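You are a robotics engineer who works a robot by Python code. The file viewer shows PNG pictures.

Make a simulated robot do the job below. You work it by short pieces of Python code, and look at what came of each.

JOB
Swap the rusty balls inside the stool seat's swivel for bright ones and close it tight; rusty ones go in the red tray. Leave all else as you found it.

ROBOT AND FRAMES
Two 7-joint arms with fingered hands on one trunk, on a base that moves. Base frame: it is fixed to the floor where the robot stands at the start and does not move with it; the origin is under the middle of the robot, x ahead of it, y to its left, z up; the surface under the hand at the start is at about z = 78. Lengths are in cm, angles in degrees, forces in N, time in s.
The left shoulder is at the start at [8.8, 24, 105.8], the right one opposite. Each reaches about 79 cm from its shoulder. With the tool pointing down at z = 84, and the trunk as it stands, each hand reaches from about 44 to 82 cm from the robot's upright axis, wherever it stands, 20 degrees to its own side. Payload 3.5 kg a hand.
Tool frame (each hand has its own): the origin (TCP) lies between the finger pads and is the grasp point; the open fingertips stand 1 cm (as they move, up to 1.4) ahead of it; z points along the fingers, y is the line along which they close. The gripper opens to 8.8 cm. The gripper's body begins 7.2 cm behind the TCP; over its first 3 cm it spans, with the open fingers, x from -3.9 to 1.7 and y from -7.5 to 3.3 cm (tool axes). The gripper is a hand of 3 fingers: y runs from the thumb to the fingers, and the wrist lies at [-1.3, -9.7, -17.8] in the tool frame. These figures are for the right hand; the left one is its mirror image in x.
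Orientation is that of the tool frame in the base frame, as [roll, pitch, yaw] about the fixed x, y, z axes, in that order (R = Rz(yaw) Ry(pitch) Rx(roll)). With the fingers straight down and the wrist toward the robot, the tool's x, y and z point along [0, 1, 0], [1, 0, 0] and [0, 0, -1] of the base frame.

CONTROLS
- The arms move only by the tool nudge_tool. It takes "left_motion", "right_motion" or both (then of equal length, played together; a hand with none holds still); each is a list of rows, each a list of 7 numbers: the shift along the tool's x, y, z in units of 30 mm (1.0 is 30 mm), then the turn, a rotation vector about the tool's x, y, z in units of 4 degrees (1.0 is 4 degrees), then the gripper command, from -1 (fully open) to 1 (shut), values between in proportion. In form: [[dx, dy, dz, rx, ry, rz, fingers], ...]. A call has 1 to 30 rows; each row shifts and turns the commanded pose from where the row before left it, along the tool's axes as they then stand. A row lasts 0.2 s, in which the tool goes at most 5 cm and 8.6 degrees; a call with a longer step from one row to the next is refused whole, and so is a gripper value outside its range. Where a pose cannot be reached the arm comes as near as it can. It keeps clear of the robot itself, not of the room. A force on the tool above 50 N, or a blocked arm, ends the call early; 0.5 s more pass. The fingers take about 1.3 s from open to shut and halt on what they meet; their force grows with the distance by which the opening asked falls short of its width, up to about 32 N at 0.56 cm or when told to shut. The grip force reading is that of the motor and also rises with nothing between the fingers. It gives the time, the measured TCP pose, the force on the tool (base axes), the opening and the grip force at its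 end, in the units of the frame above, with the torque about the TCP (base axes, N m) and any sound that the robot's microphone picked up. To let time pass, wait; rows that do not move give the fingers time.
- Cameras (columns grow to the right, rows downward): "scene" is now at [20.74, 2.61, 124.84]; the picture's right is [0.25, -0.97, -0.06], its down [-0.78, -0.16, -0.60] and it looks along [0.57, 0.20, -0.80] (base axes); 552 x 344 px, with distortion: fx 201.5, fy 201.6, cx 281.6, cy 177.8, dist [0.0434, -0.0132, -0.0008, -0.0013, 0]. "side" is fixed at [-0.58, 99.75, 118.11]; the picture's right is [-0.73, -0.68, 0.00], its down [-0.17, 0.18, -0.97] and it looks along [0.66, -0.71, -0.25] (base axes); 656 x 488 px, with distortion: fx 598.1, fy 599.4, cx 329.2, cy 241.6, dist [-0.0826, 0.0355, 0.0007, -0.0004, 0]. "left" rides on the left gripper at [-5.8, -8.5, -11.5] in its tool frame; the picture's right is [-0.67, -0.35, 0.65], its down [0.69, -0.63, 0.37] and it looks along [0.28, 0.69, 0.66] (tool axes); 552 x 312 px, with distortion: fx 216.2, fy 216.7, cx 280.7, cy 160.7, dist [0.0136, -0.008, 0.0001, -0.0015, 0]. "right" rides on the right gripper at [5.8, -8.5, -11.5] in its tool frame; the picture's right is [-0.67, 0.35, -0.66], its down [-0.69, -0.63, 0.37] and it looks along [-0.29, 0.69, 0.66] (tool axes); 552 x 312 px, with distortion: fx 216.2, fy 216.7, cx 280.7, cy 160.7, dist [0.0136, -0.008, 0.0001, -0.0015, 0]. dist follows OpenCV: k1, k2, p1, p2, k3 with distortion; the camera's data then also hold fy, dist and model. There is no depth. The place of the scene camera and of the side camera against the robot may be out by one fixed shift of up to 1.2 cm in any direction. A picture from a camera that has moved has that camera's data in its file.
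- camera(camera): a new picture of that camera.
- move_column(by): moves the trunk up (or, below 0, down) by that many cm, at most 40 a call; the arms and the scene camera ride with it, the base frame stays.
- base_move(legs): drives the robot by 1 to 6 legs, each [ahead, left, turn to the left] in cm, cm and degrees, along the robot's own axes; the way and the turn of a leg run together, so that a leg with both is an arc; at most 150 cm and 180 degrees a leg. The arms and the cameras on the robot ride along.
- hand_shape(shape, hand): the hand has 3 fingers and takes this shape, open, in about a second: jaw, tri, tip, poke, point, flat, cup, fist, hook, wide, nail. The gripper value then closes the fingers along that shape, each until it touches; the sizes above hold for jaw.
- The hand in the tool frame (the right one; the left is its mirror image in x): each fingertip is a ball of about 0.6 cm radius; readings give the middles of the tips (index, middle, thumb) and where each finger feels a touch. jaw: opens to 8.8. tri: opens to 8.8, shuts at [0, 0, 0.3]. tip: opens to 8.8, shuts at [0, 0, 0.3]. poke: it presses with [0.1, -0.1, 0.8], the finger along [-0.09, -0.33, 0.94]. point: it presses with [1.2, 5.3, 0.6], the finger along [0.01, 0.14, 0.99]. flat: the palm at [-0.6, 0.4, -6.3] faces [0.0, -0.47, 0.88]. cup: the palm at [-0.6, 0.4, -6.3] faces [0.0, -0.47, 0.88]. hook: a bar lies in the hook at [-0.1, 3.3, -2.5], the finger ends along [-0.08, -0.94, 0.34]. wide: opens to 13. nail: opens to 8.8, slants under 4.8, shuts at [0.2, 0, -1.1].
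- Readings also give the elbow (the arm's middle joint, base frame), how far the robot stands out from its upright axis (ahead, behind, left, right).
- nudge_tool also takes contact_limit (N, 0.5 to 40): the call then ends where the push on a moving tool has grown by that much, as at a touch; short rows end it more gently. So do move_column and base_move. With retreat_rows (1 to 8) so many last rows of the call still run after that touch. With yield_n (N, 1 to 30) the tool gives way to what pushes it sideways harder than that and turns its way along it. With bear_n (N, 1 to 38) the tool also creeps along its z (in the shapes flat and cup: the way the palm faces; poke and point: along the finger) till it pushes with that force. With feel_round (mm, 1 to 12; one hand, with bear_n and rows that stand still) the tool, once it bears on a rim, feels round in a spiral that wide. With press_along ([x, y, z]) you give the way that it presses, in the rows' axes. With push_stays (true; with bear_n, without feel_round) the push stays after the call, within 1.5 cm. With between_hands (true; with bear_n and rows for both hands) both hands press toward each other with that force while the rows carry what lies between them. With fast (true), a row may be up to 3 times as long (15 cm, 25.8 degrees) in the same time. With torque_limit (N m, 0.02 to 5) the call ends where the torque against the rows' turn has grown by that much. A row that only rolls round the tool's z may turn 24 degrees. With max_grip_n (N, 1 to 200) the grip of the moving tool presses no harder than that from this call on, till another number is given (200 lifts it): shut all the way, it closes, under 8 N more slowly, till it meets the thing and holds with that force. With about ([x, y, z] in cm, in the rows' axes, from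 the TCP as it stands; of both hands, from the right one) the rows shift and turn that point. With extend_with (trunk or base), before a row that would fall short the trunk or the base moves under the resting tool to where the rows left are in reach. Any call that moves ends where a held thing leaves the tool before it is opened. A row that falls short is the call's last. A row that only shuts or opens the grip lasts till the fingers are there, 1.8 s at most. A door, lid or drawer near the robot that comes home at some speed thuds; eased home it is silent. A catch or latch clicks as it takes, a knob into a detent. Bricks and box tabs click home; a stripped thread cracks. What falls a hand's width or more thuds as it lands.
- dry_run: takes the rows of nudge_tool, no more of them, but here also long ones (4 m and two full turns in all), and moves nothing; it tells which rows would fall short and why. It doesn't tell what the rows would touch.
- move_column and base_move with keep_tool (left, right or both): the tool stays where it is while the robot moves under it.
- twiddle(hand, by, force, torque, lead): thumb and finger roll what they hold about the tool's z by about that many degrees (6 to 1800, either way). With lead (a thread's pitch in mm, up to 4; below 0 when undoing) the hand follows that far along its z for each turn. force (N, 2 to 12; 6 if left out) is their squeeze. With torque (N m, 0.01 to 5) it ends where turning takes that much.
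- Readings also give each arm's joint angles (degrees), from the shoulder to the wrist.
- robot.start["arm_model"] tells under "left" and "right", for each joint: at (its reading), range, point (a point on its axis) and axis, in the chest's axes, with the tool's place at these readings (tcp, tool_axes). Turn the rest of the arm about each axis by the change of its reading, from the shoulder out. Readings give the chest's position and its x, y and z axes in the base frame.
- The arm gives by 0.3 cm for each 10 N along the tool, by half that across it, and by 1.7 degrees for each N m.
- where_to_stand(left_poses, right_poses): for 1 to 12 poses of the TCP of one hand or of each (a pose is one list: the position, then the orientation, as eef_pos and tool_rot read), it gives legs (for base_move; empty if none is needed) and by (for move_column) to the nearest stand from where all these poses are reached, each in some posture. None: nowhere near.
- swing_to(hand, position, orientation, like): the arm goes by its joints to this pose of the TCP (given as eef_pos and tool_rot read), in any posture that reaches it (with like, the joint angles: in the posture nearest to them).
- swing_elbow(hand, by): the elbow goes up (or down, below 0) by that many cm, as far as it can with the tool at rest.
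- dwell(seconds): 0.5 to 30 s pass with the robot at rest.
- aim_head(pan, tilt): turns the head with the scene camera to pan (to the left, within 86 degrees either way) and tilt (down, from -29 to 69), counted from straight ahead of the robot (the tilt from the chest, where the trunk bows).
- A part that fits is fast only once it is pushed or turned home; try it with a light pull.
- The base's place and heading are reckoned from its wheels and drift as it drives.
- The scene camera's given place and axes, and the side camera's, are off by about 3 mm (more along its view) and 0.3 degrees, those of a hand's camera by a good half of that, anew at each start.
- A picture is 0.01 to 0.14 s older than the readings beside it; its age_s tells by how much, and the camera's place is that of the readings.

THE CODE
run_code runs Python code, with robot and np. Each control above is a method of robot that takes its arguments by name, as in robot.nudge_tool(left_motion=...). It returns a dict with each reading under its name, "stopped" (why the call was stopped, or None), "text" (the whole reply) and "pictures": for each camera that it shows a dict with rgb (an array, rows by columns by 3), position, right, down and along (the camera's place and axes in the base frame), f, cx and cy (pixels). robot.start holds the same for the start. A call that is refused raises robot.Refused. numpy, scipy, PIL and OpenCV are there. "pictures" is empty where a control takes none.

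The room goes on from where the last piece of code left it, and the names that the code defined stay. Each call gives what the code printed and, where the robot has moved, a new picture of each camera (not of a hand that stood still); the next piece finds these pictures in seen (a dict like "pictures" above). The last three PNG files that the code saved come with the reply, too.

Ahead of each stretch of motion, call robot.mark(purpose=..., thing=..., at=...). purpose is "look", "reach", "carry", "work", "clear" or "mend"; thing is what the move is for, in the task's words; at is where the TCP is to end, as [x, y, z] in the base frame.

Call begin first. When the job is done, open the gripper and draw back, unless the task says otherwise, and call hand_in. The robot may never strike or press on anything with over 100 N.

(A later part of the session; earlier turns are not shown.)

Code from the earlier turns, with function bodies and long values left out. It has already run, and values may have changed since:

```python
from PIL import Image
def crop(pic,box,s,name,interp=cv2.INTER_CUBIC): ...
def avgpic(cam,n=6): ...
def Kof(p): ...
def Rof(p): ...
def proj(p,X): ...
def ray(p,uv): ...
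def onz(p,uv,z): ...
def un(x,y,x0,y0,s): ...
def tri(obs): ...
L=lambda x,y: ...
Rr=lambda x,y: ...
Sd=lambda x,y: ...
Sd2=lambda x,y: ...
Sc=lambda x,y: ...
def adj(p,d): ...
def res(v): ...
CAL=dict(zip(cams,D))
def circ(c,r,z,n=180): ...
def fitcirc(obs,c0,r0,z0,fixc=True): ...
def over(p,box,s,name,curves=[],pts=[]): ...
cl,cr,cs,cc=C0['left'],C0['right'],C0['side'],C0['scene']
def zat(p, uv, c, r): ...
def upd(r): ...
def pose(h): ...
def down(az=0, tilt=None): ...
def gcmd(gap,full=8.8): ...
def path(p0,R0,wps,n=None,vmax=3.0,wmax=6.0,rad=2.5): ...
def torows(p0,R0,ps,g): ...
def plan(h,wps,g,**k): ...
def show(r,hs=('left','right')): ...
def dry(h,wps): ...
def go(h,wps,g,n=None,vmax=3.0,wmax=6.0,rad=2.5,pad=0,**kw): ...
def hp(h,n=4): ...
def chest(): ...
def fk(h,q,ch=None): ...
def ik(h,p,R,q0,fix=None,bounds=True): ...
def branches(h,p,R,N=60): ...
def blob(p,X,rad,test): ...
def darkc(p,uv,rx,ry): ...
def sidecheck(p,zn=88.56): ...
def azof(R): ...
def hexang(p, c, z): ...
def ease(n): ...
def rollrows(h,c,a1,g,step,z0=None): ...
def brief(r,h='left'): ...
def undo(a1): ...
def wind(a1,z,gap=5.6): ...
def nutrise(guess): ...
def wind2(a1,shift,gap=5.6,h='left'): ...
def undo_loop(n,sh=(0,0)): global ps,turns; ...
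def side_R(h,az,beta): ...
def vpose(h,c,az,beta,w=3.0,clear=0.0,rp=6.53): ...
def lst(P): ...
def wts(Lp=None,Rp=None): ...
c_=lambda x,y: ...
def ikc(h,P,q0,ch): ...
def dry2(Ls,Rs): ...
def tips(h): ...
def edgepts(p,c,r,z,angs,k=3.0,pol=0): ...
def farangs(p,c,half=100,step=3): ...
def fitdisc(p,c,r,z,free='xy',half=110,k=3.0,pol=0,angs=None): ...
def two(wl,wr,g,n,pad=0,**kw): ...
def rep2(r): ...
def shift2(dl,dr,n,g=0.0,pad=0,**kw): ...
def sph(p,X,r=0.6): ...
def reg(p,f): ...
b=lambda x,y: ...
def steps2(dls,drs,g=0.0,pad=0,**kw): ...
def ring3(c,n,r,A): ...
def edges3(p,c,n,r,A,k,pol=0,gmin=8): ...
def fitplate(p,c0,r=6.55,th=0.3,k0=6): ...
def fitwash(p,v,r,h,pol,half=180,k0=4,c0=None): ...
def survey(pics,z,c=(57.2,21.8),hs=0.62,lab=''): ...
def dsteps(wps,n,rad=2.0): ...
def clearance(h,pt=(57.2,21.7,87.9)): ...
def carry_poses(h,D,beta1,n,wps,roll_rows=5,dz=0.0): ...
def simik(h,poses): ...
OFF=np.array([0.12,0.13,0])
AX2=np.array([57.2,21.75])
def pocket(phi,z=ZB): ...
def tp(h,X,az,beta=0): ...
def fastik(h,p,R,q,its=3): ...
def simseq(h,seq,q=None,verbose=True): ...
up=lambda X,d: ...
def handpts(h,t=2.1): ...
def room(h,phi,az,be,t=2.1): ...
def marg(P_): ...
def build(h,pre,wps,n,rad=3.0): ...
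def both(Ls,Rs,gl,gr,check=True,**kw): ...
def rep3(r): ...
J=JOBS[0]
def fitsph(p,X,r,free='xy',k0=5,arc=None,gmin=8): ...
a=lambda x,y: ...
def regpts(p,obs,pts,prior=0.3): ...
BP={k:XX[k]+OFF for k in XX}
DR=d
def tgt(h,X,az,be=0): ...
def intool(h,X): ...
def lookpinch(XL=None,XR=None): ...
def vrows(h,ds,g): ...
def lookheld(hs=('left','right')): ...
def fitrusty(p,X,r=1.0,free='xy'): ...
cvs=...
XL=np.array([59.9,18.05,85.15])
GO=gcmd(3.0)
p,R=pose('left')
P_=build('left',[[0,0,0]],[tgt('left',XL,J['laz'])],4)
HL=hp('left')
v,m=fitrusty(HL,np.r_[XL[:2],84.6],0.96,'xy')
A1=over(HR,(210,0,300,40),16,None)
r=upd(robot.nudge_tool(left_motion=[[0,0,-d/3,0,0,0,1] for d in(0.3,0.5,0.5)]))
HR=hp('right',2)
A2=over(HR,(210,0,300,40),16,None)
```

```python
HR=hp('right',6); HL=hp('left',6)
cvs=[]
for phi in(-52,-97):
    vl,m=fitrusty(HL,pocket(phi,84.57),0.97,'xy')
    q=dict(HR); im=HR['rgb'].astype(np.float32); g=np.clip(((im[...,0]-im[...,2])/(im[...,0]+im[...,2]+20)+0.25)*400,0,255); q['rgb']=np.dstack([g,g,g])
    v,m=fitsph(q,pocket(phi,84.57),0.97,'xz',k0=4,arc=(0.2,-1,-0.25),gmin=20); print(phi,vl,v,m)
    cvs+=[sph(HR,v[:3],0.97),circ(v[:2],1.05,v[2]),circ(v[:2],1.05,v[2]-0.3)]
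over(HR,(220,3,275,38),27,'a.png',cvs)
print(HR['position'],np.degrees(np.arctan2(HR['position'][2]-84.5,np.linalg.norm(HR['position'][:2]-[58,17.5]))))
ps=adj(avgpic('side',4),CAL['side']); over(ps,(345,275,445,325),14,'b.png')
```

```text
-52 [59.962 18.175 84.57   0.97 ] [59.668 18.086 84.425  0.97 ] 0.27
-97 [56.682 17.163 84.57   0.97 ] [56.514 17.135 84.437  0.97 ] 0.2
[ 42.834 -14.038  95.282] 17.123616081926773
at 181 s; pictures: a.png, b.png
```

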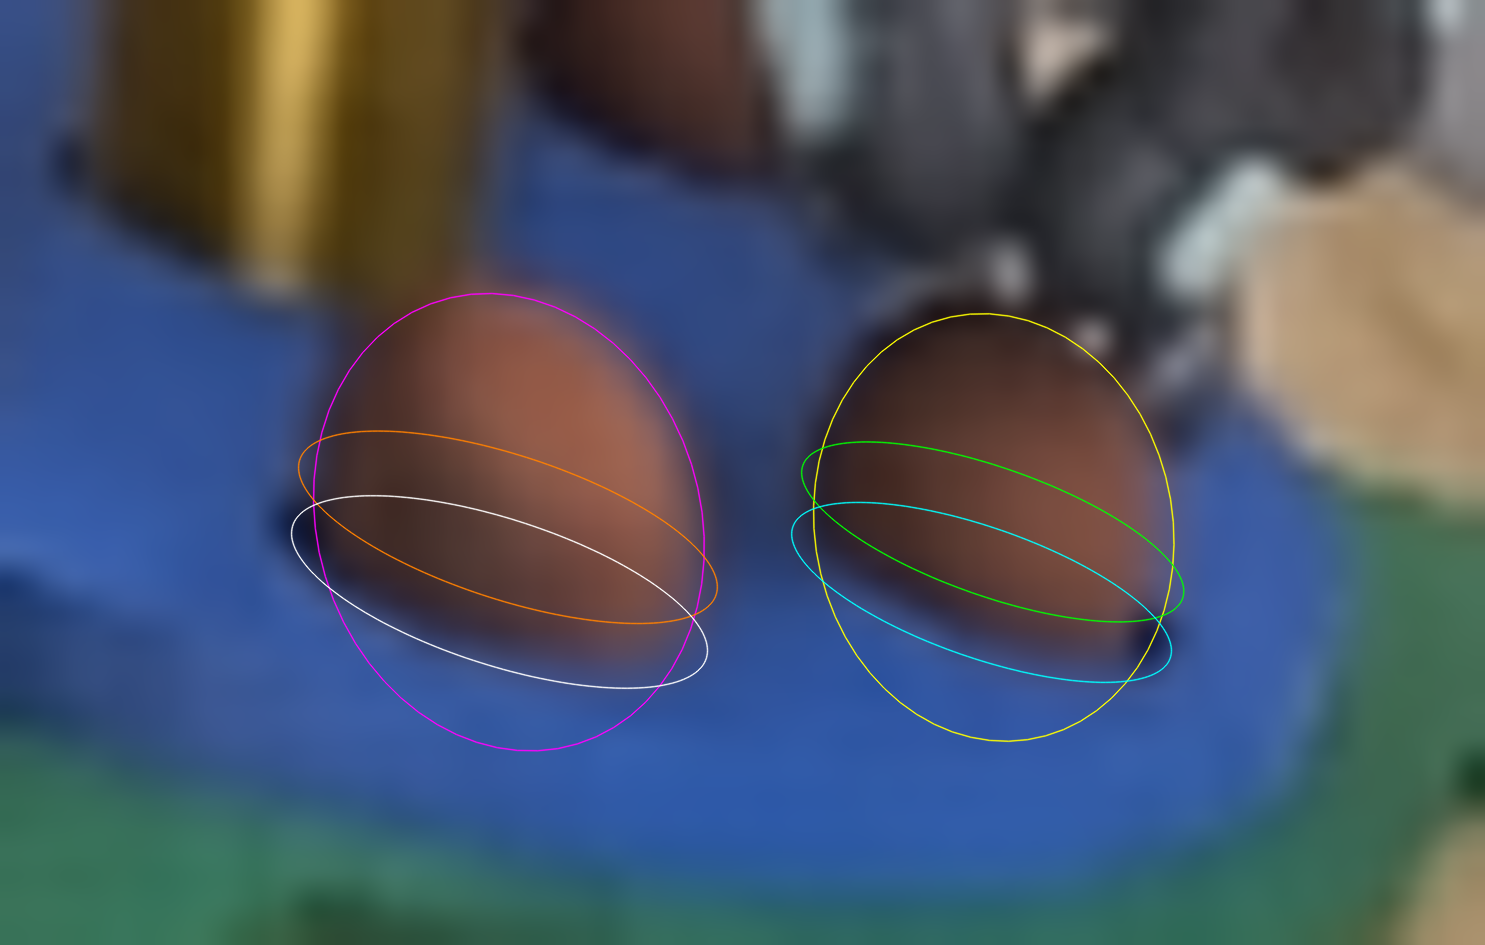

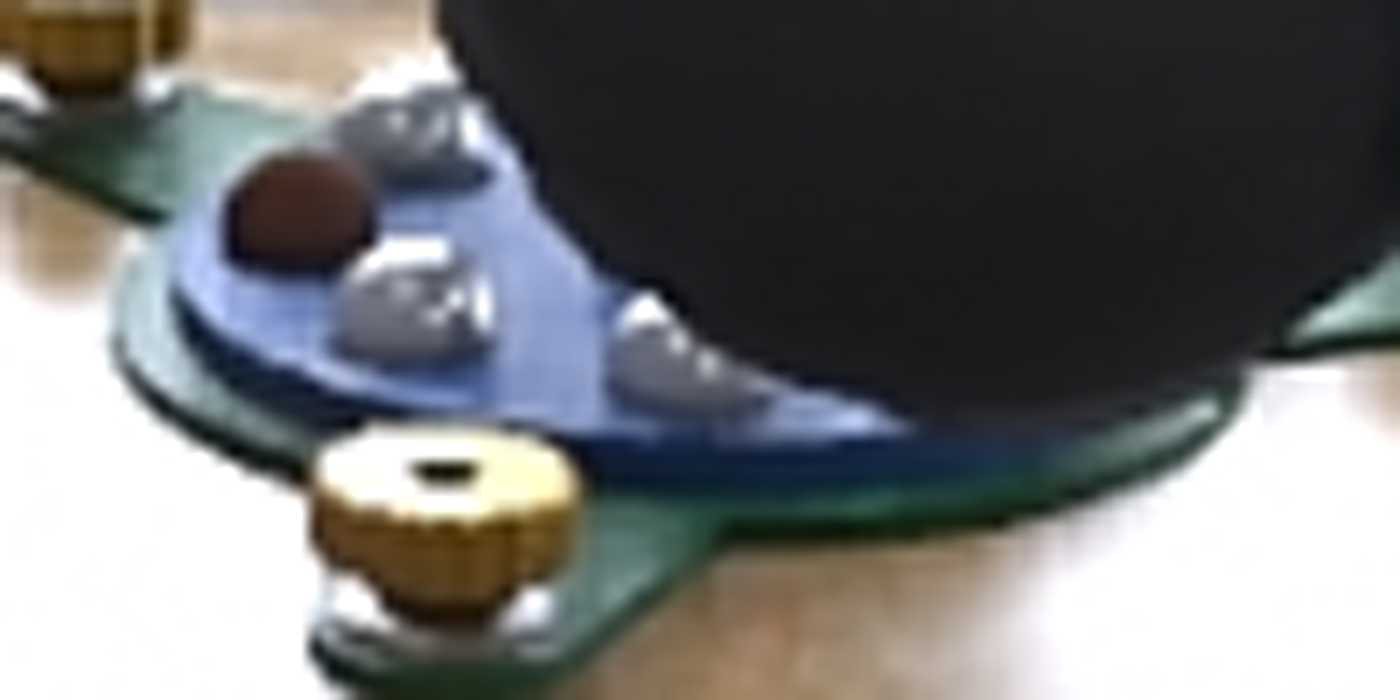

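```python
p,R=pose('left')
r=upd(robot.nudge_tool(left_motion=torows(p,R,path(p,R,[(np.array([60.0,18.2,87.6]),down(-20))],n=2),gcmd(3.0))))
r=upd(robot.hand_shape(shape='nail',hand='left')); show(r,('left',))
r=upd(robot.nudge_tool(left_motion=[[0,0,0.8/3,0,0,0,gcmd(2.9)],[0,0,0.4/3,0,0,0,gcmd(2.9)]]+[[0,0,0,0,0,0,gcmd(2.9)]]*3)); show(r,('left',))
HL=hp('left'); T=tips('left'); print(T)
over(HL,(200,110,400,312),6,'a.png',[sph(HL,T[0]),sph(HL,T[2])])
cc3=adj(avgpic('scene',3),CAL['scene']); over(cc3,(215,120,290,200),14,'b.png')
HR=hp('right'); over(HR,(210,0,300,40),16,'c.png')
```

```text
t 183.3 stopped: None
left [60.1, 18.07, 87.62] [180.0, 0.0, 69.8] F [-0.2, 0.1, -0.3] T [0.02, 0.01, -0.02] gap 8.33 grip 0.0 [[-0.06, 4.92, 0.19], [0.89, -0.26, -4.03], [-0.01, -4.94, 0.15]]
  | right_touch: [[0.07, 0.97, 0.23], -, [-0.12, -0.95, 0.25]]
t 184.7 stopped: None
left [59.98, 18.14, 86.44] [180.0, 0.0, 69.8] F [0.0, 0.7, -0.3] T [0.0, 0.04, 0.02] gap 3.16 grip 5.0 [[-0.14, 2.06, -1.08], [0.89, -0.26, -4.03], [-0.11, -2.27, -1.06]]
  | left_mean force: [0.1, 0.1, -0.19] | right_mean force: [0.41, 0.11, -0.24] | right_touch: [[0.0, 0.99, 0.27], -, [-0.07, -1.0, 0.29]] | left joints allow a turn about the tool's z of: [120.0, -60.0]
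[array([61.865, 17.297, 87.52 ]), array([60.043, 19.065, 90.47 ]), array([57.812, 18.821, 87.5  ])]
at 185 s; pictures: scene, left, side, a.png, b.png, c.png
```

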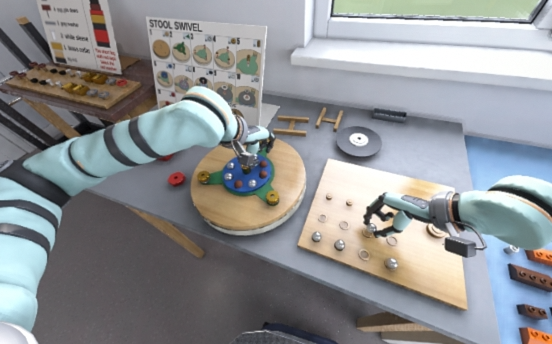

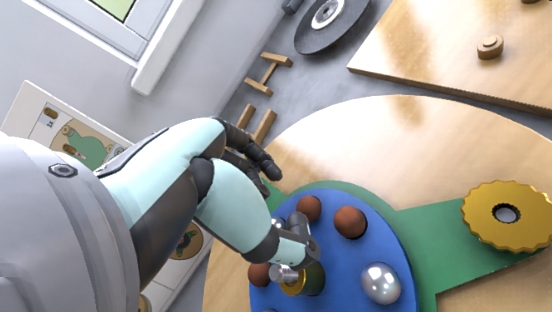

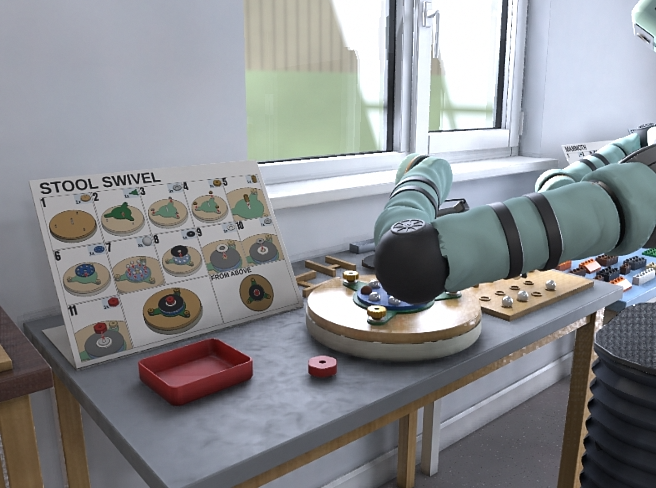

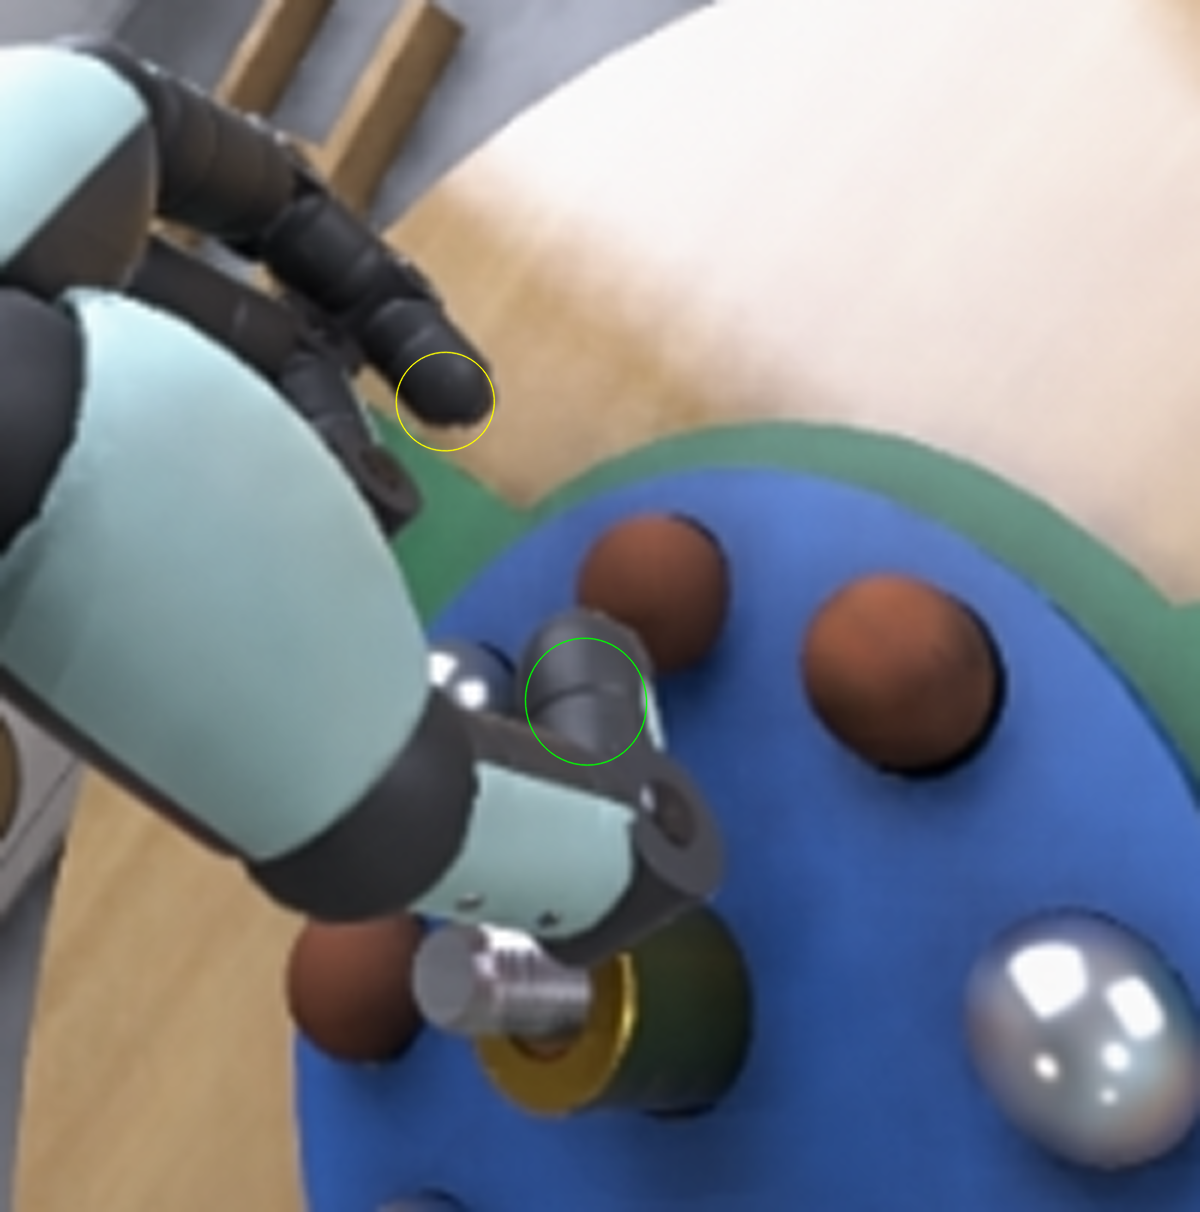

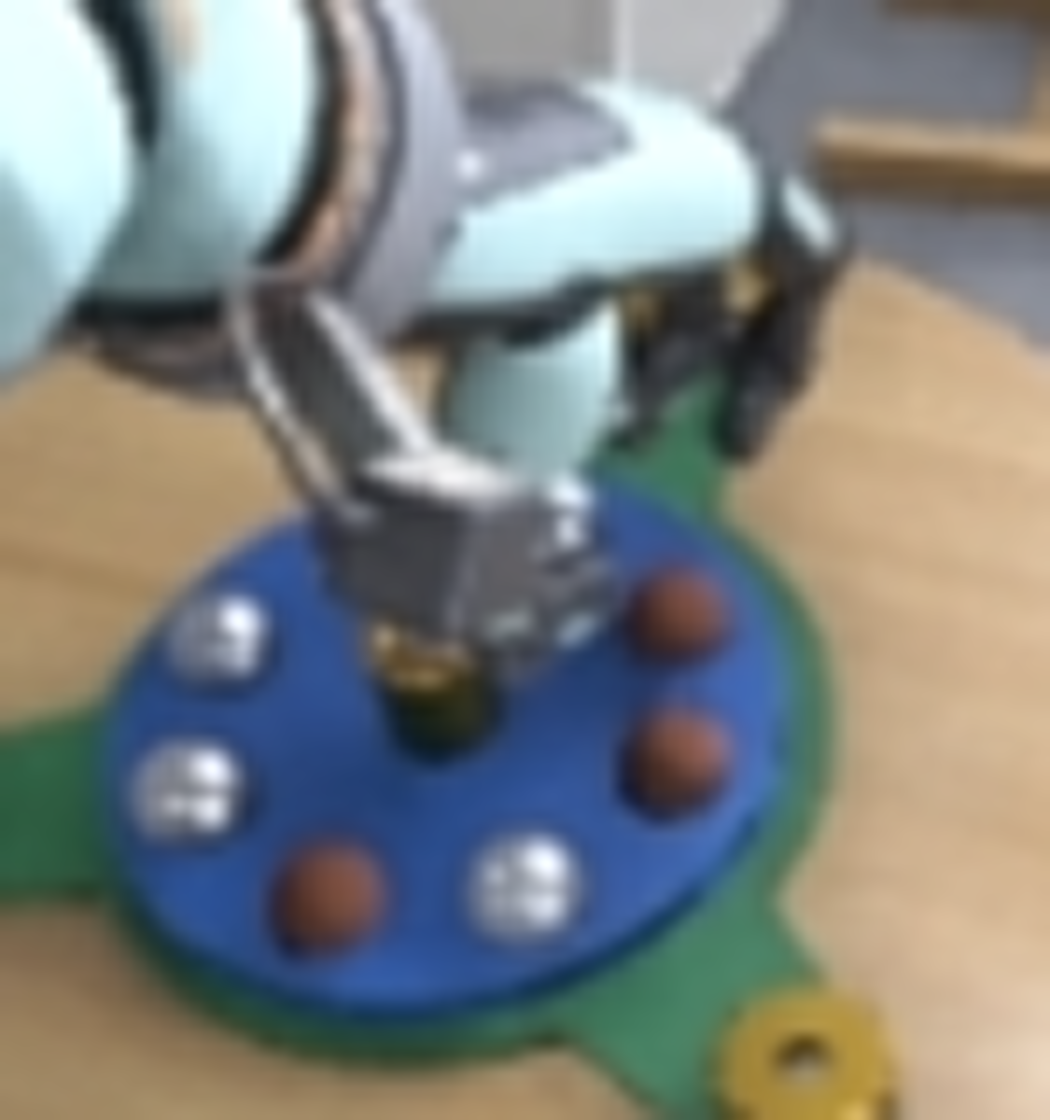

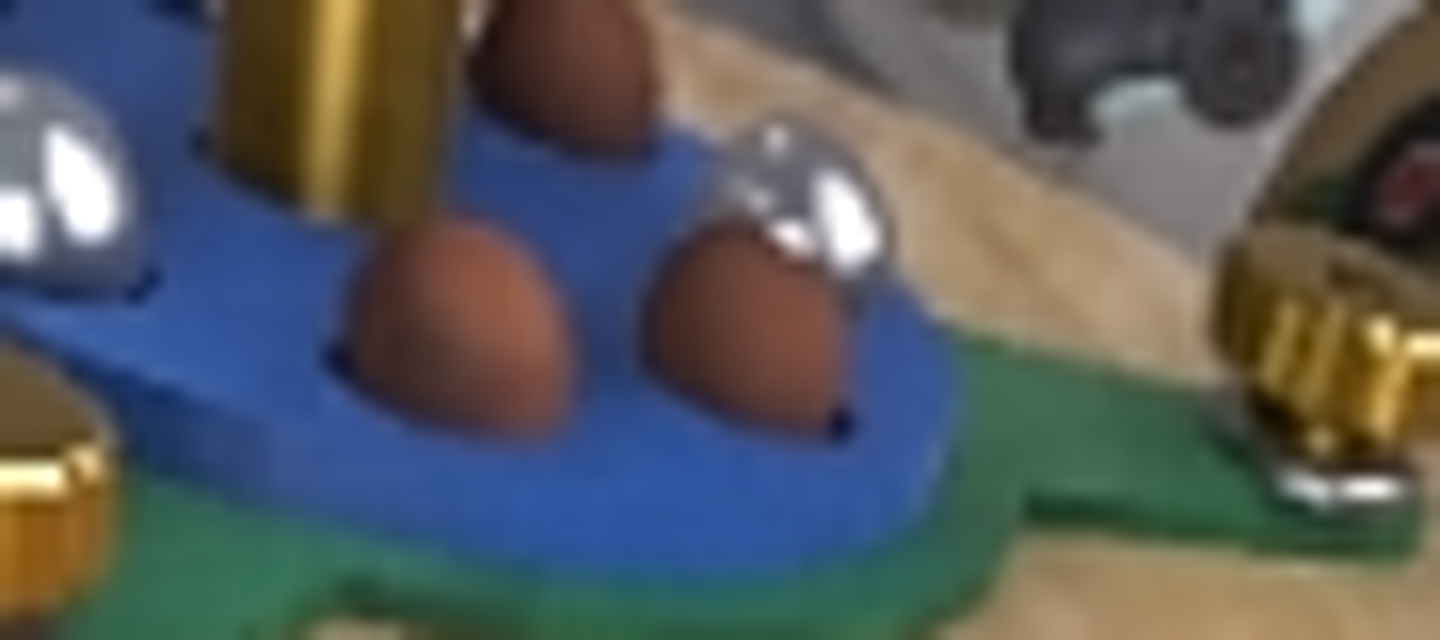

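```python
p,R=pose('left'); a=lambda x,y:un(x,y,200,110,6)
def ontoolx(pic,uv,x,h='left'):
    p,R=pose(h); o=R.inv().apply(pic['position']-p); d=R.inv().apply(ray(pic,uv)); return o+d*(x-o[0])/d[0]
print('knuckle side',ontoolx(HL,a(672,818),-0.85),'thumb tip',ontoolx(HL,a(583,670),-0.15),'index tip',ontoolx(HL,a(445,385),-0.15))
v,m=fitrusty(HL,pocket(-97,84.57),0.96,'xy'); print(v,m,R.inv().apply(v[:3]-p)); V97=v
v,m=fitsph(HL,pocket(-52,84.57),0.98,'xy',arc=(0.5,-1,-0.3)); print(v,m,R.inv().apply(v[:3]-p)); V52=v
f=fitdisc(HL,AX2,1.05,86.4,'xy',angs=np.arange(60,260,4.),k=4); print('bush',f,R.inv().apply(f[0][:3]-p))
over(HL,(260,180,400,312),9,'a.png',[sph(HL,V97[:3],.96),sph(HL,V52[:3],.96),circ(f[0],1.05,86.4)])
```

```text
knuckle side [-0.85  -4.137 -1.946] thumb tip [-0.15  -1.9   -0.901] index tip [-0.15   2.421 -0.914]
[56.66  17.093 84.57   0.96 ] 0.27 [-2.129 -2.754  1.87 ]
[59.914 18.101 84.57   0.98 ] 0.16 [-0.06  -0.049  1.87 ]
bush (array([57.173, 21.631, 86.4  ,  1.05 ]), 43, 0.17) [ 2.307 -3.839  0.04 ]
at 185 s; pictures: a.png
```

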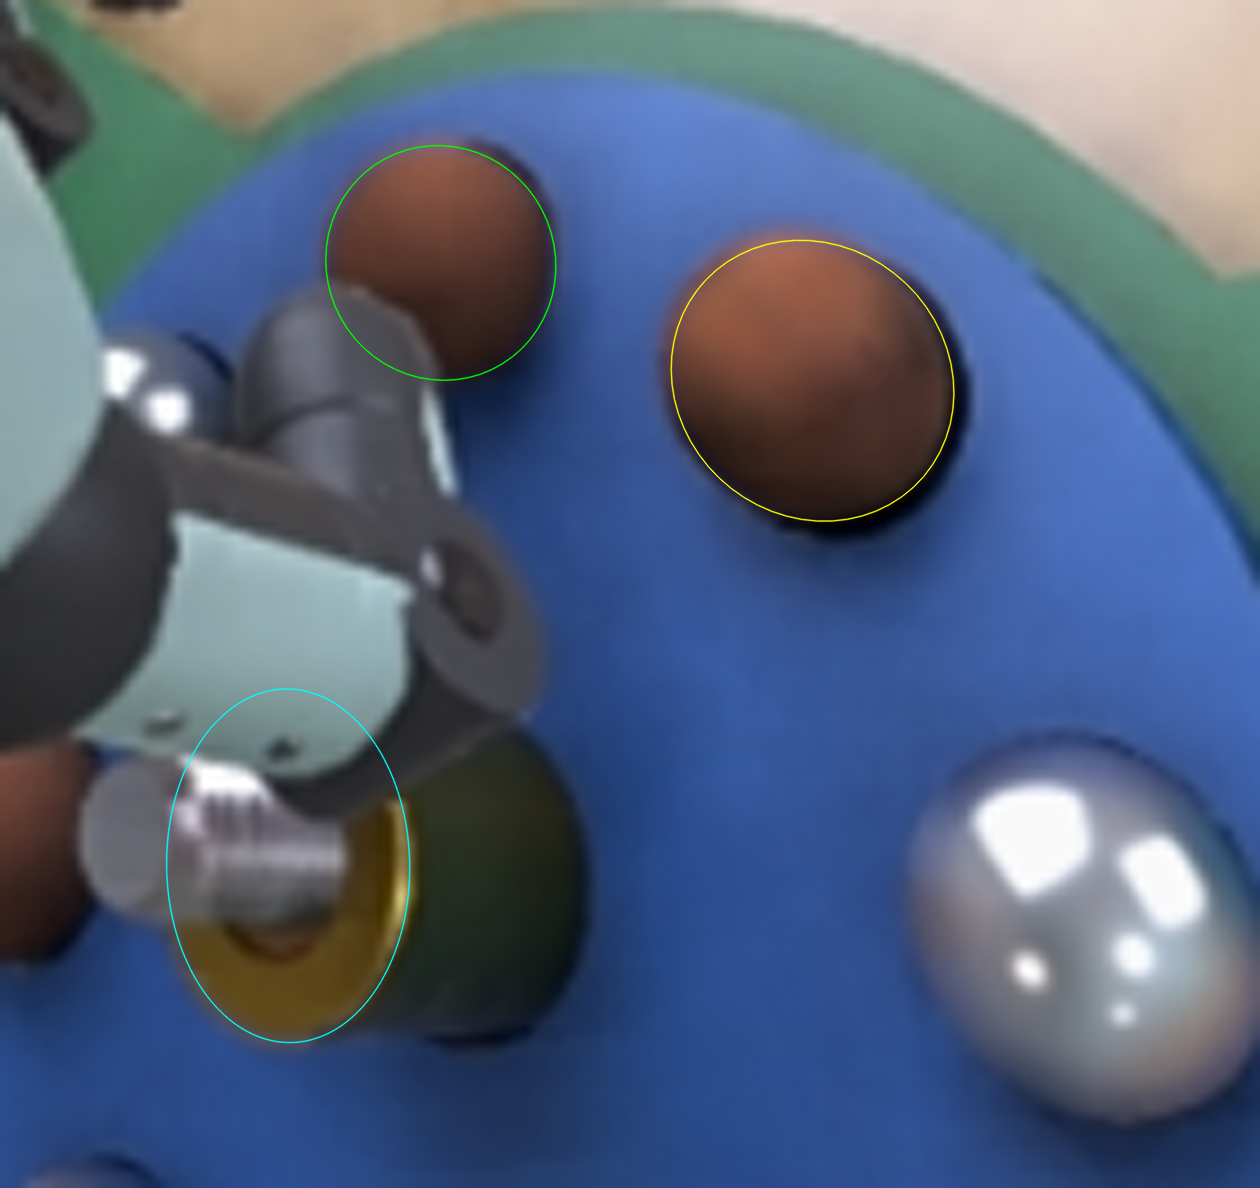

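```python
GN=gcmd(2.5)
rows=[[0.05/3,-0.15/3,0.5/3,0,0,0,GN],[0,0,0.7/3,0,0,0,GN],[0,0,0.5/3,0,0,0,GN],[0,0,0.3/3,0,0,0,GN],[0,0,0,0,0,0,GN]]
r=upd(robot.nudge_tool(left_motion=rows,contact_limit=3)); rep3(r)
def look3(z=84.57):
    global HL,HR
    HL=hp('left',3); HR=hp('right',3); T=tips('left')
    over(HL,(220,140,340,260),8,'a.png',[sph(HL,T[0]),sph(HL,T[2])]); over(HR,(220,0,290,40),20,'b.png')
look3()
```

```text
t 186.1 None
  left [59.83, 18.08, 84.5] az -20 F [-0.3, -0.3, 1.0] gap 2.6 grip 0.0 tips [[-0.27, 2.03, -1.05], [-0.18, -1.89, -1.25]] touch None
  right [49.27, -8.64, 82.46] az 40 F [-1.2, -0.5, 0.0] gap 1.32 grip 4.2 tips [[-0.02, 1.44, 0.45], [-0.06, -1.48, 0.31]] touch [[0.04, 0.96, 0.36], None, [0.03, -0.96, 0.34]]
at 186 s; pictures: scene, left, side, a.png, b.png
```

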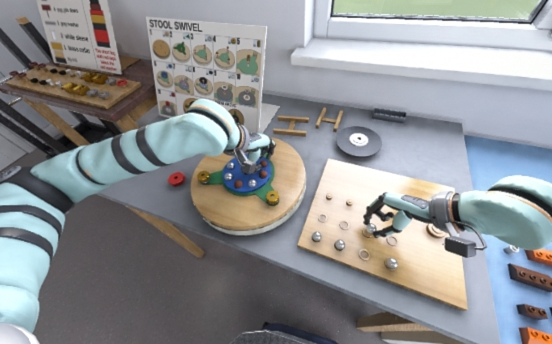

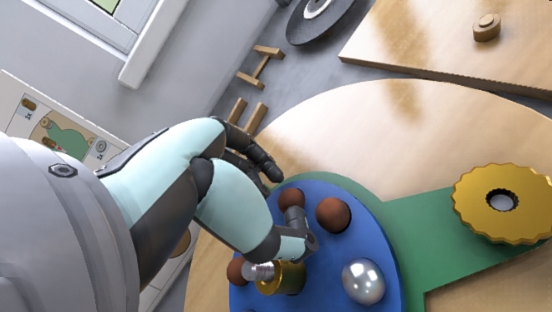

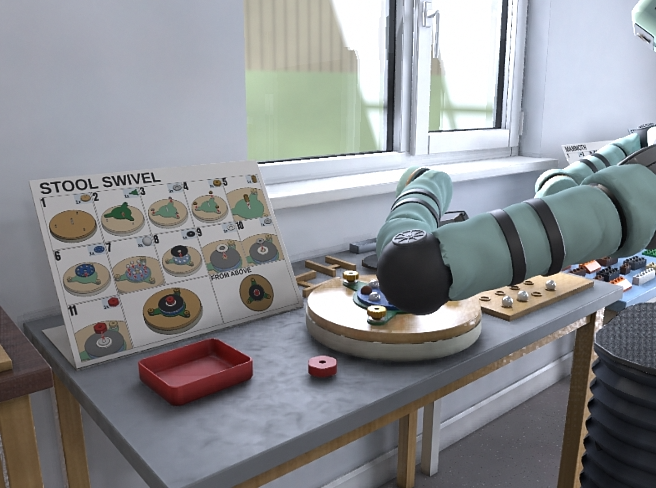

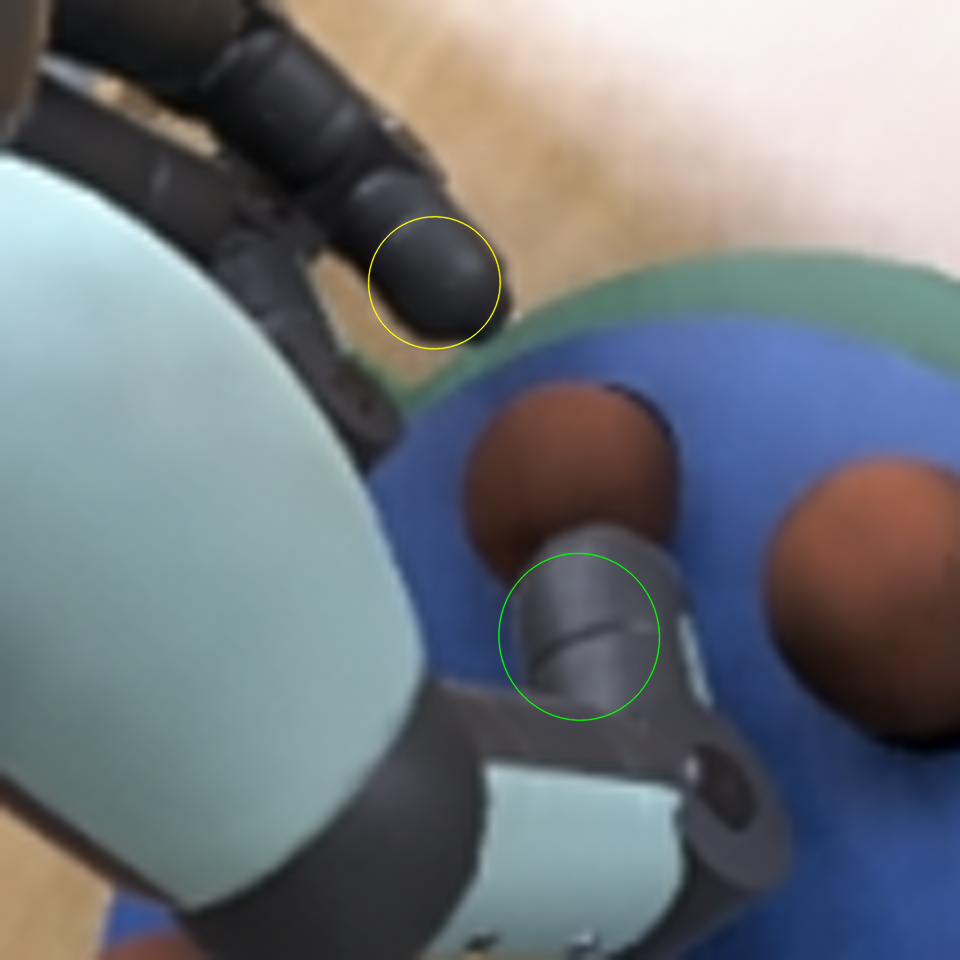

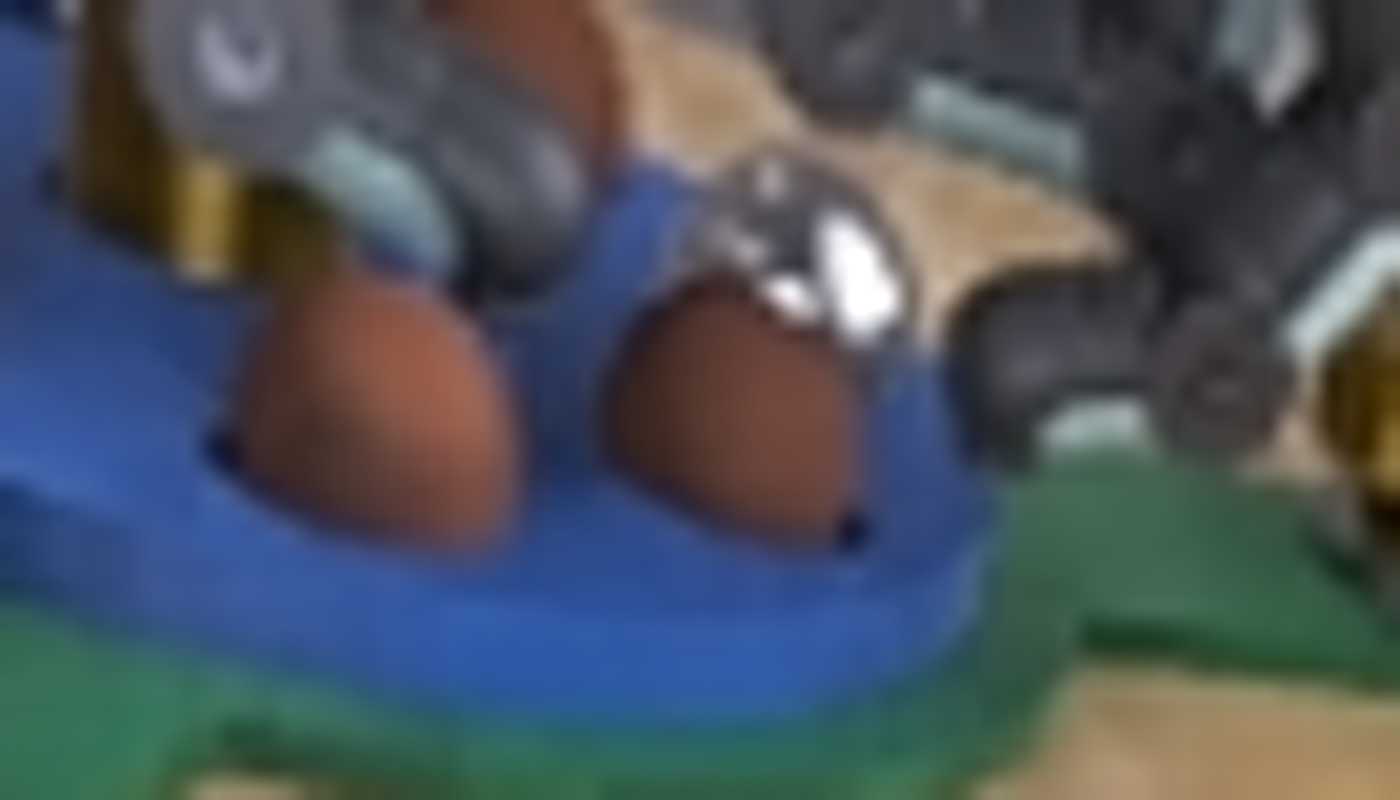

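```python
def ontoolz(pic,uv,z,h='left'):
    p,R=pose(h); o=R.inv().apply(pic['position']-p); d=R.inv().apply(ray(pic,uv)); return o+d*(z-o[2])/d[2]
a=lambda x,y:un(x,y,220,140,8); p,R=pose('left')
print('index',ontoolz(HL,a(437,278),-1.07),'thumb',ontoolz(HL,a(596,603),-1.1))
v,m=fitsph(HL,pocket(-52,84.57),0.96,'xy',arc=(0,-1,-0.35)); print('ball',v,m,R.inv().apply(v[:3]-p))
v,m=fitsph(HL,pocket(-52,84.57),0.96,'xyz',arc=(0,-1,-0.35)); print('ball',v,m,R.inv().apply(v[:3]-p))
b=lambda x,y:un(x,y,220,0,20)
Xb=tri([(HL,a(570,490)),(HR,b(730,430))]); Xi=tri([(HL,a(437,278)),(HR,b(1022,345))]); Xt=tri([(HL,a(596,603)),(HR,b(510,200))])
for X in(Xb,Xi,Xt): print(X,R.inv().apply(X-p))
```

```text
index [-0.327  2.02  -1.07 ] thumb [-0.353 -1.685 -1.1  ]
ball [59.788 18.022 84.57   0.96 ] 0.14 [-0.069 -0.02  -0.07 ]
ball [59.855 18.037 84.497  0.96 ] 0.16 [-0.032  0.038  0.003]
[59.621 17.999 84.653] [-0.148 -0.169 -0.153]
[61.241 17.049 85.792] [-0.481  1.68  -1.292]
[57.846 18.294 85.756] [-0.484 -1.936 -1.256]
at 186 s; pictures: none, as the robot has not moved
```

```python
r=upd(robot.nudge_tool(left_motion=[[0.28/3,-0.1/3,0.1/3,0,0,0,GN]]+[[0,0,0,0,0,0,GN]]*4+[[0,0,0,0,0,0,1]]*2,bear_n=3,max_grip_n=6)); rep3(r)
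HR=hp('right',2); A1=over(HR,(220,0,290,40),18,None); HL=hp('left',2); B1=over(HL,(220,140,340,260),6,None)
r=upd(robot.nudge_tool(left_motion=[[0,0,-0.5/3,0,0,0,1],[0,0,0,0,0,0,1],[0,0,0,0,0,0,1]])); rep3(r)
HR=hp('right',2); A2=over(HR,(220,0,290,40),18,None); HL=hp('left',2); B2=over(HL,(220,140,340,260),6,None)
Image.fromarray(np.vstack([A1,A2])).save('b.png'); Image.fromarray(np.hstack([B1,B2])).save('a.png')
```

```text
t 188.6 stopped in row 6 (right hand): the held thing left the tool; the commanded pose is now the measured one
  left [59.94, 18.37, 83.69] az -20 F [0.47, -0.2, 0.42] gap 1.35 grip 5.9 tips [[-0.24, 1.07, -1.04], [-0.24, -1.5, -1.06]] touch [[-0.18, 0.82, -0.61], None, [-0.32, -1.1, -0.67]]
  right [49.28, -8.64, 82.46] az 40 F [0.18, -0.02, -0.46] gap 0.51 grip 0.0 tips [[0.07, 0.8, 0.24], [0.03, -0.69, 0.15]] touch None
t 189.7 None
  left [60.05, 18.42, 84.27] az -20 F [-0.37, -0.22, -0.25] gap 1.36 grip 5.6 tips [[-0.11, 1.21, -1.0], [-0.24, -1.5, -1.06]] touch [[-0.21, 0.85, -0.57], None, [-0.28, -1.11, -0.61]]
  right [49.28, -8.64, 82.46] az 40 F [0.28, 0.08, 0.06] gap 0.01 grip 3.7 tips [[0.08, 0.43, 0.34], [0.03, -0.35, 0.29]] touch None
at 190 s; pictures: scene, right, left, side, b.png, a.png
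```

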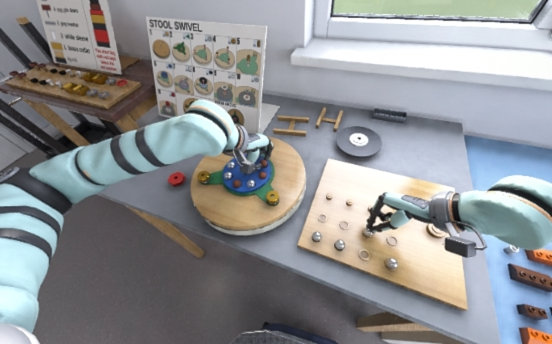

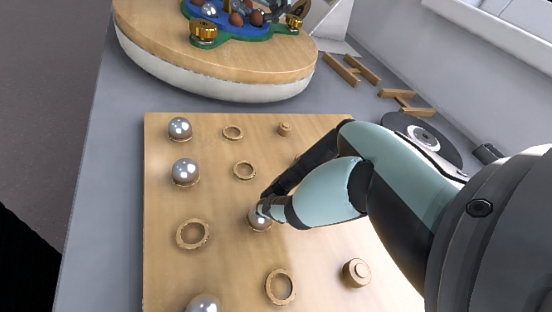

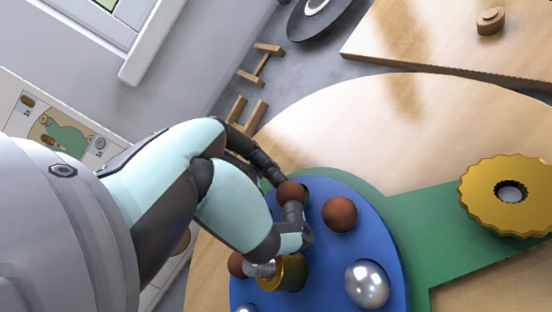

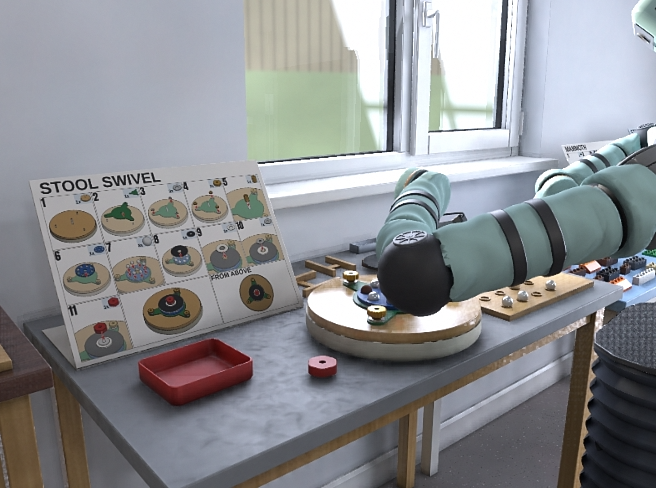

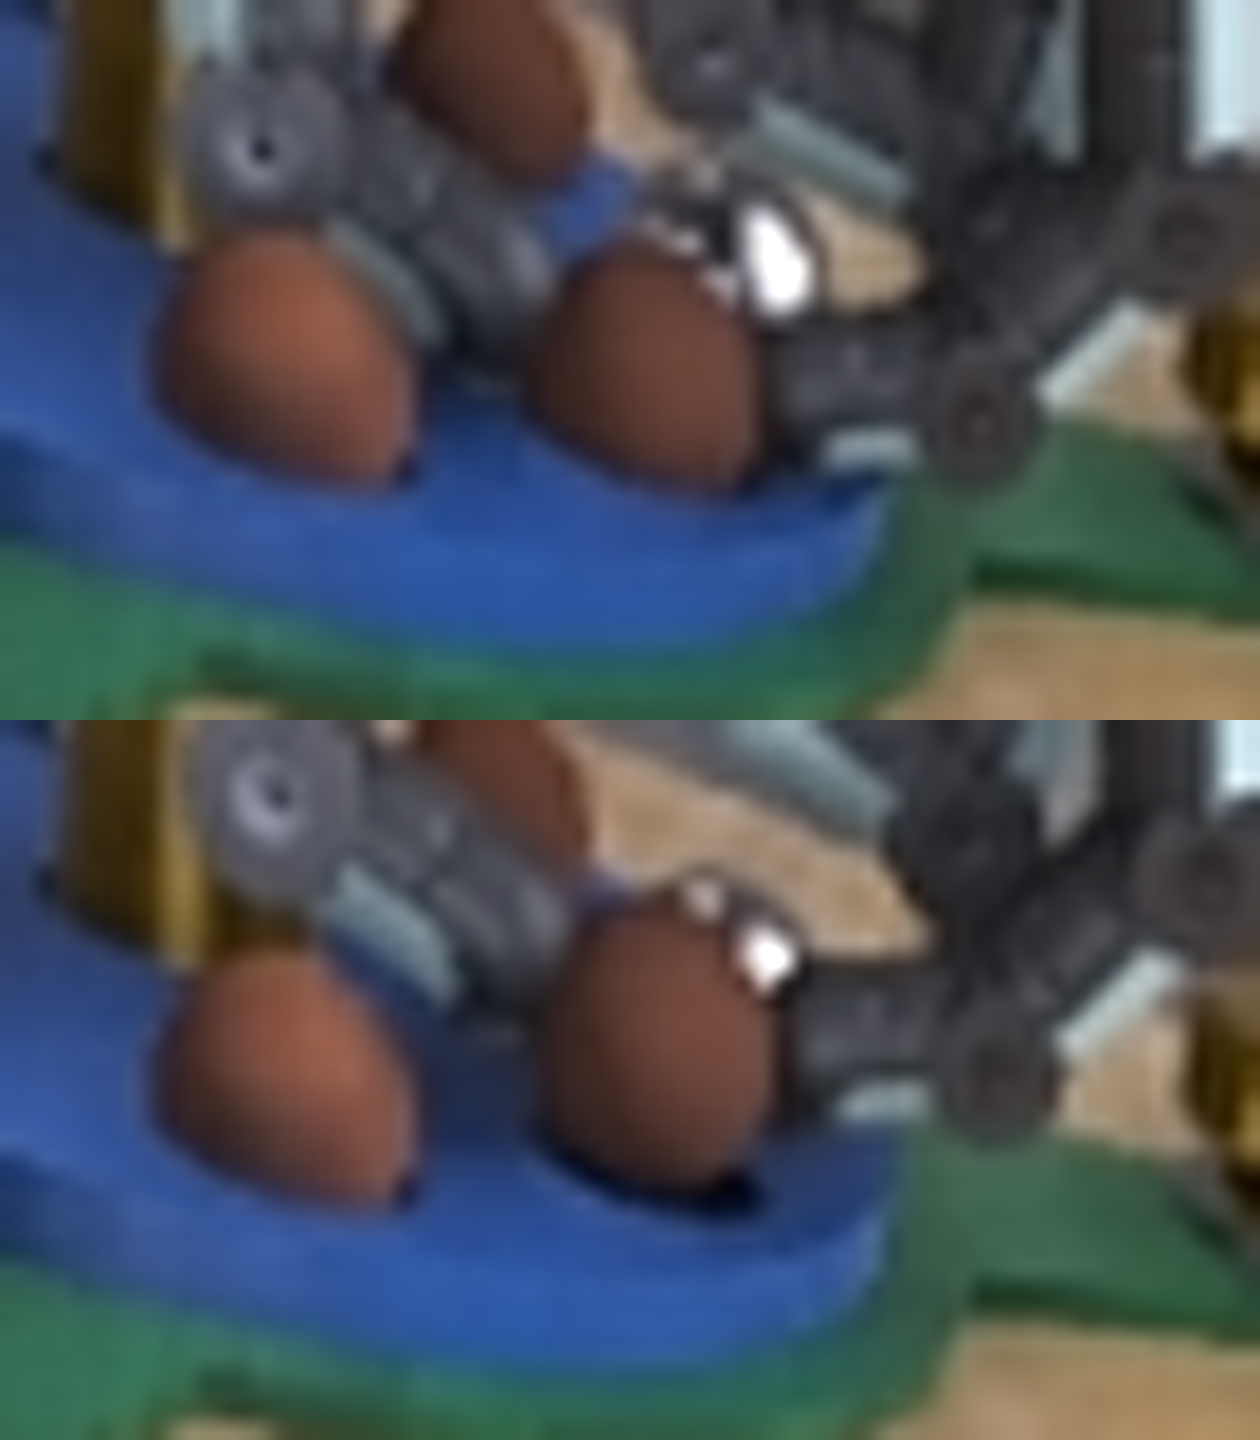

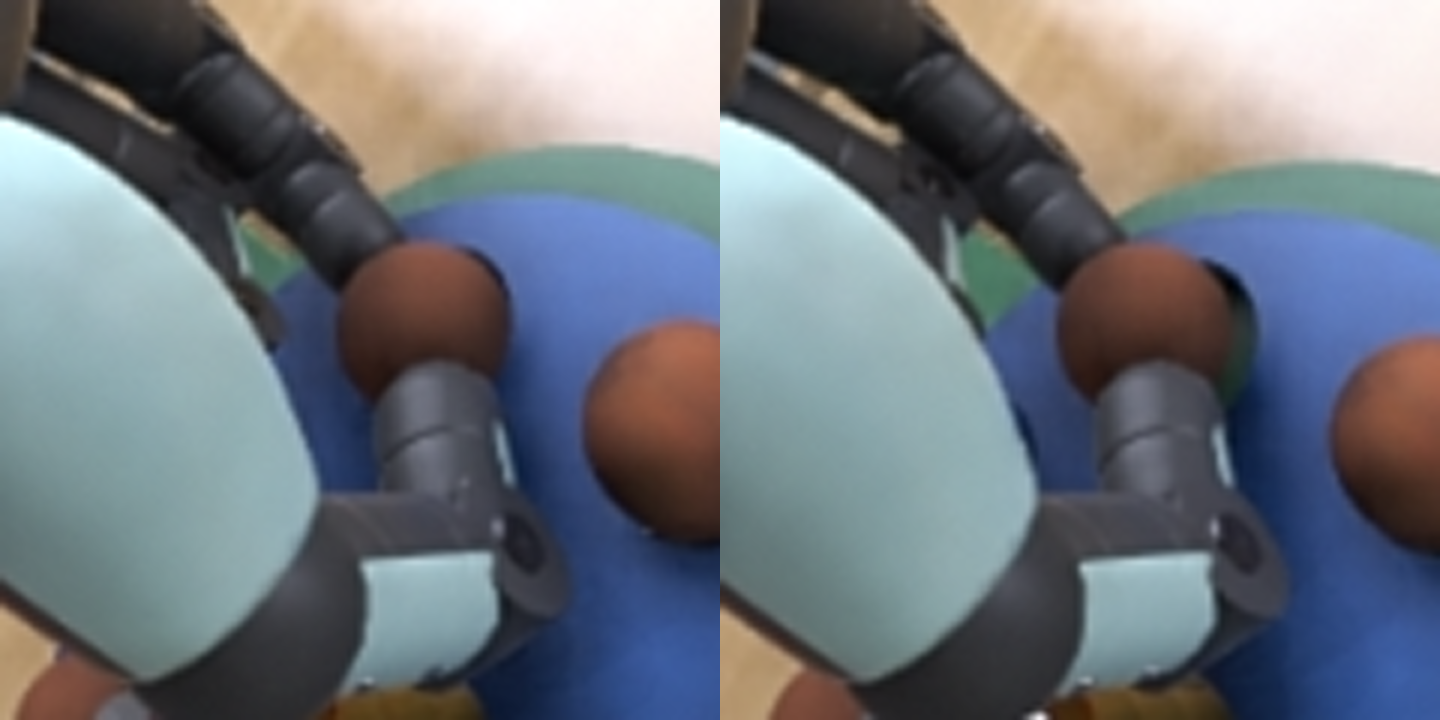

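```python
a=lambda x,y:un(x,y,125,325,9)
for zt in(80.6,80.9):
    print([onz(cs,a(*q),zt).round(1) for q in[(112,340),(805,112),(1160,310),(455,572)]])
print('wall bottom',onz(cs,a(465,730),78.0),onz(cs,a(1150,470),78.0))
TC=np.mean([onz(cs,a(*q),80.8) for q in[(112,340),(805,112),(1160,310),(455,572)]],0)+OFF; print(TC)
for taz in(45,60,-45):
    print(taz); simseq('left',[('tray',[tp('left',[60,18.4,88.6],-20),tp('left',np.r_[TC[:2],86],taz),tp('left',np.r_[TC[:2],78.8],taz)]),('back',[tp('left',np.r_[TC[:2],87],taz),tp('left',up(pocket(-97),5),-65),tp('left',pocket(-97),-65)]),
      ('tray',[tp('left',up(pocket(-97),5),-65),tp('left',np.r_[TC[:2],86],taz),tp('left',np.r_[TC[:2],78.8],taz)]),('back',[tp('left',np.r_[TC[:2],87],taz),tp('left',up(pocket(174),5),-37),tp('left',pocket(174),-37)])])
HR=hp('right'); over(HR,(150,100,330,260),7,'a.png',[sph(HR,BP[k]+DR,0.96) for k in('b1','b2','b3')])
```

```text
[array([71.8, 61.7, 80.6]), array([71.1, 48.7, 80.6]), array([60.7, 49.6, 80.6]), array([61.4, 62.2, 80.6])]
[array([71.3, 62. , 80.9]), array([70.6, 49.2, 80.9]), array([60.2, 50. , 80.9]), array([60.9, 62.5, 80.9])]
wall bottom [61.548 62.196 78.   ] [60.547 50.061 78.   ]
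[66.03  55.948 80.8  ]
45
  tray     [ 47.  77. -36.  76.  70. -74.  82.] margin 23 (j4) elbow [ 30.  51. 101.] low 98
  back     [ 55.  65. -34. 114. 107. -77.   8.] margin 29 (j4) elbow [34. 47. 98.] low 98
  tray     [ 47.  77. -35.  76.  70. -74.  82.] margin 29 (j4) elbow [ 30.  51. 101.] low 98
  back     [ 43.  81. -30. 131.  87. -68.  43.] margin 12 (j4) elbow [ 28.  52. 102.] low 101
60
  tray     [ 52.  74. -40.  74.  70. -86. 101.] margin 23 (j4) elbow [ 32.  50. 100.] low 98
  back     [ 55.  65. -35. 114. 107. -77.   8.] margin 28 (j4) elbow [34. 47. 98.] low 98
  tray     [ 52.  74. -40.  74.  70. -86. 101.] margin 28 (j4) elbow [ 32.  50. 100.] low 98
  back     [ 44.  82. -31. 131.  87. -67.  43.] margin 12 (j4) elbow [ 28.  52. 102.] low 101
-45
  tray     [ 81.  57. -21.  -8. 117. -99. -69.] margin -10 (j4) elbow [ 42.  41. 105.] low 98
  back     [ 48.  54. -21. 113. 106. -93.  13.] margin -3 (j4) elbow [34. 45. 92.] low 92
  tray     [  68.   59.   -5.   13.  110. -100.  -56.] margin -8 (j4) elbow [ 39.  44. 101.] low 93
  back     [ 140.   19.  -14. -109.  123.  -58. -119.] margin -111 (j4) elbow [ 40.  16. 127.] low 101
at 190 s; pictures: a.png
```

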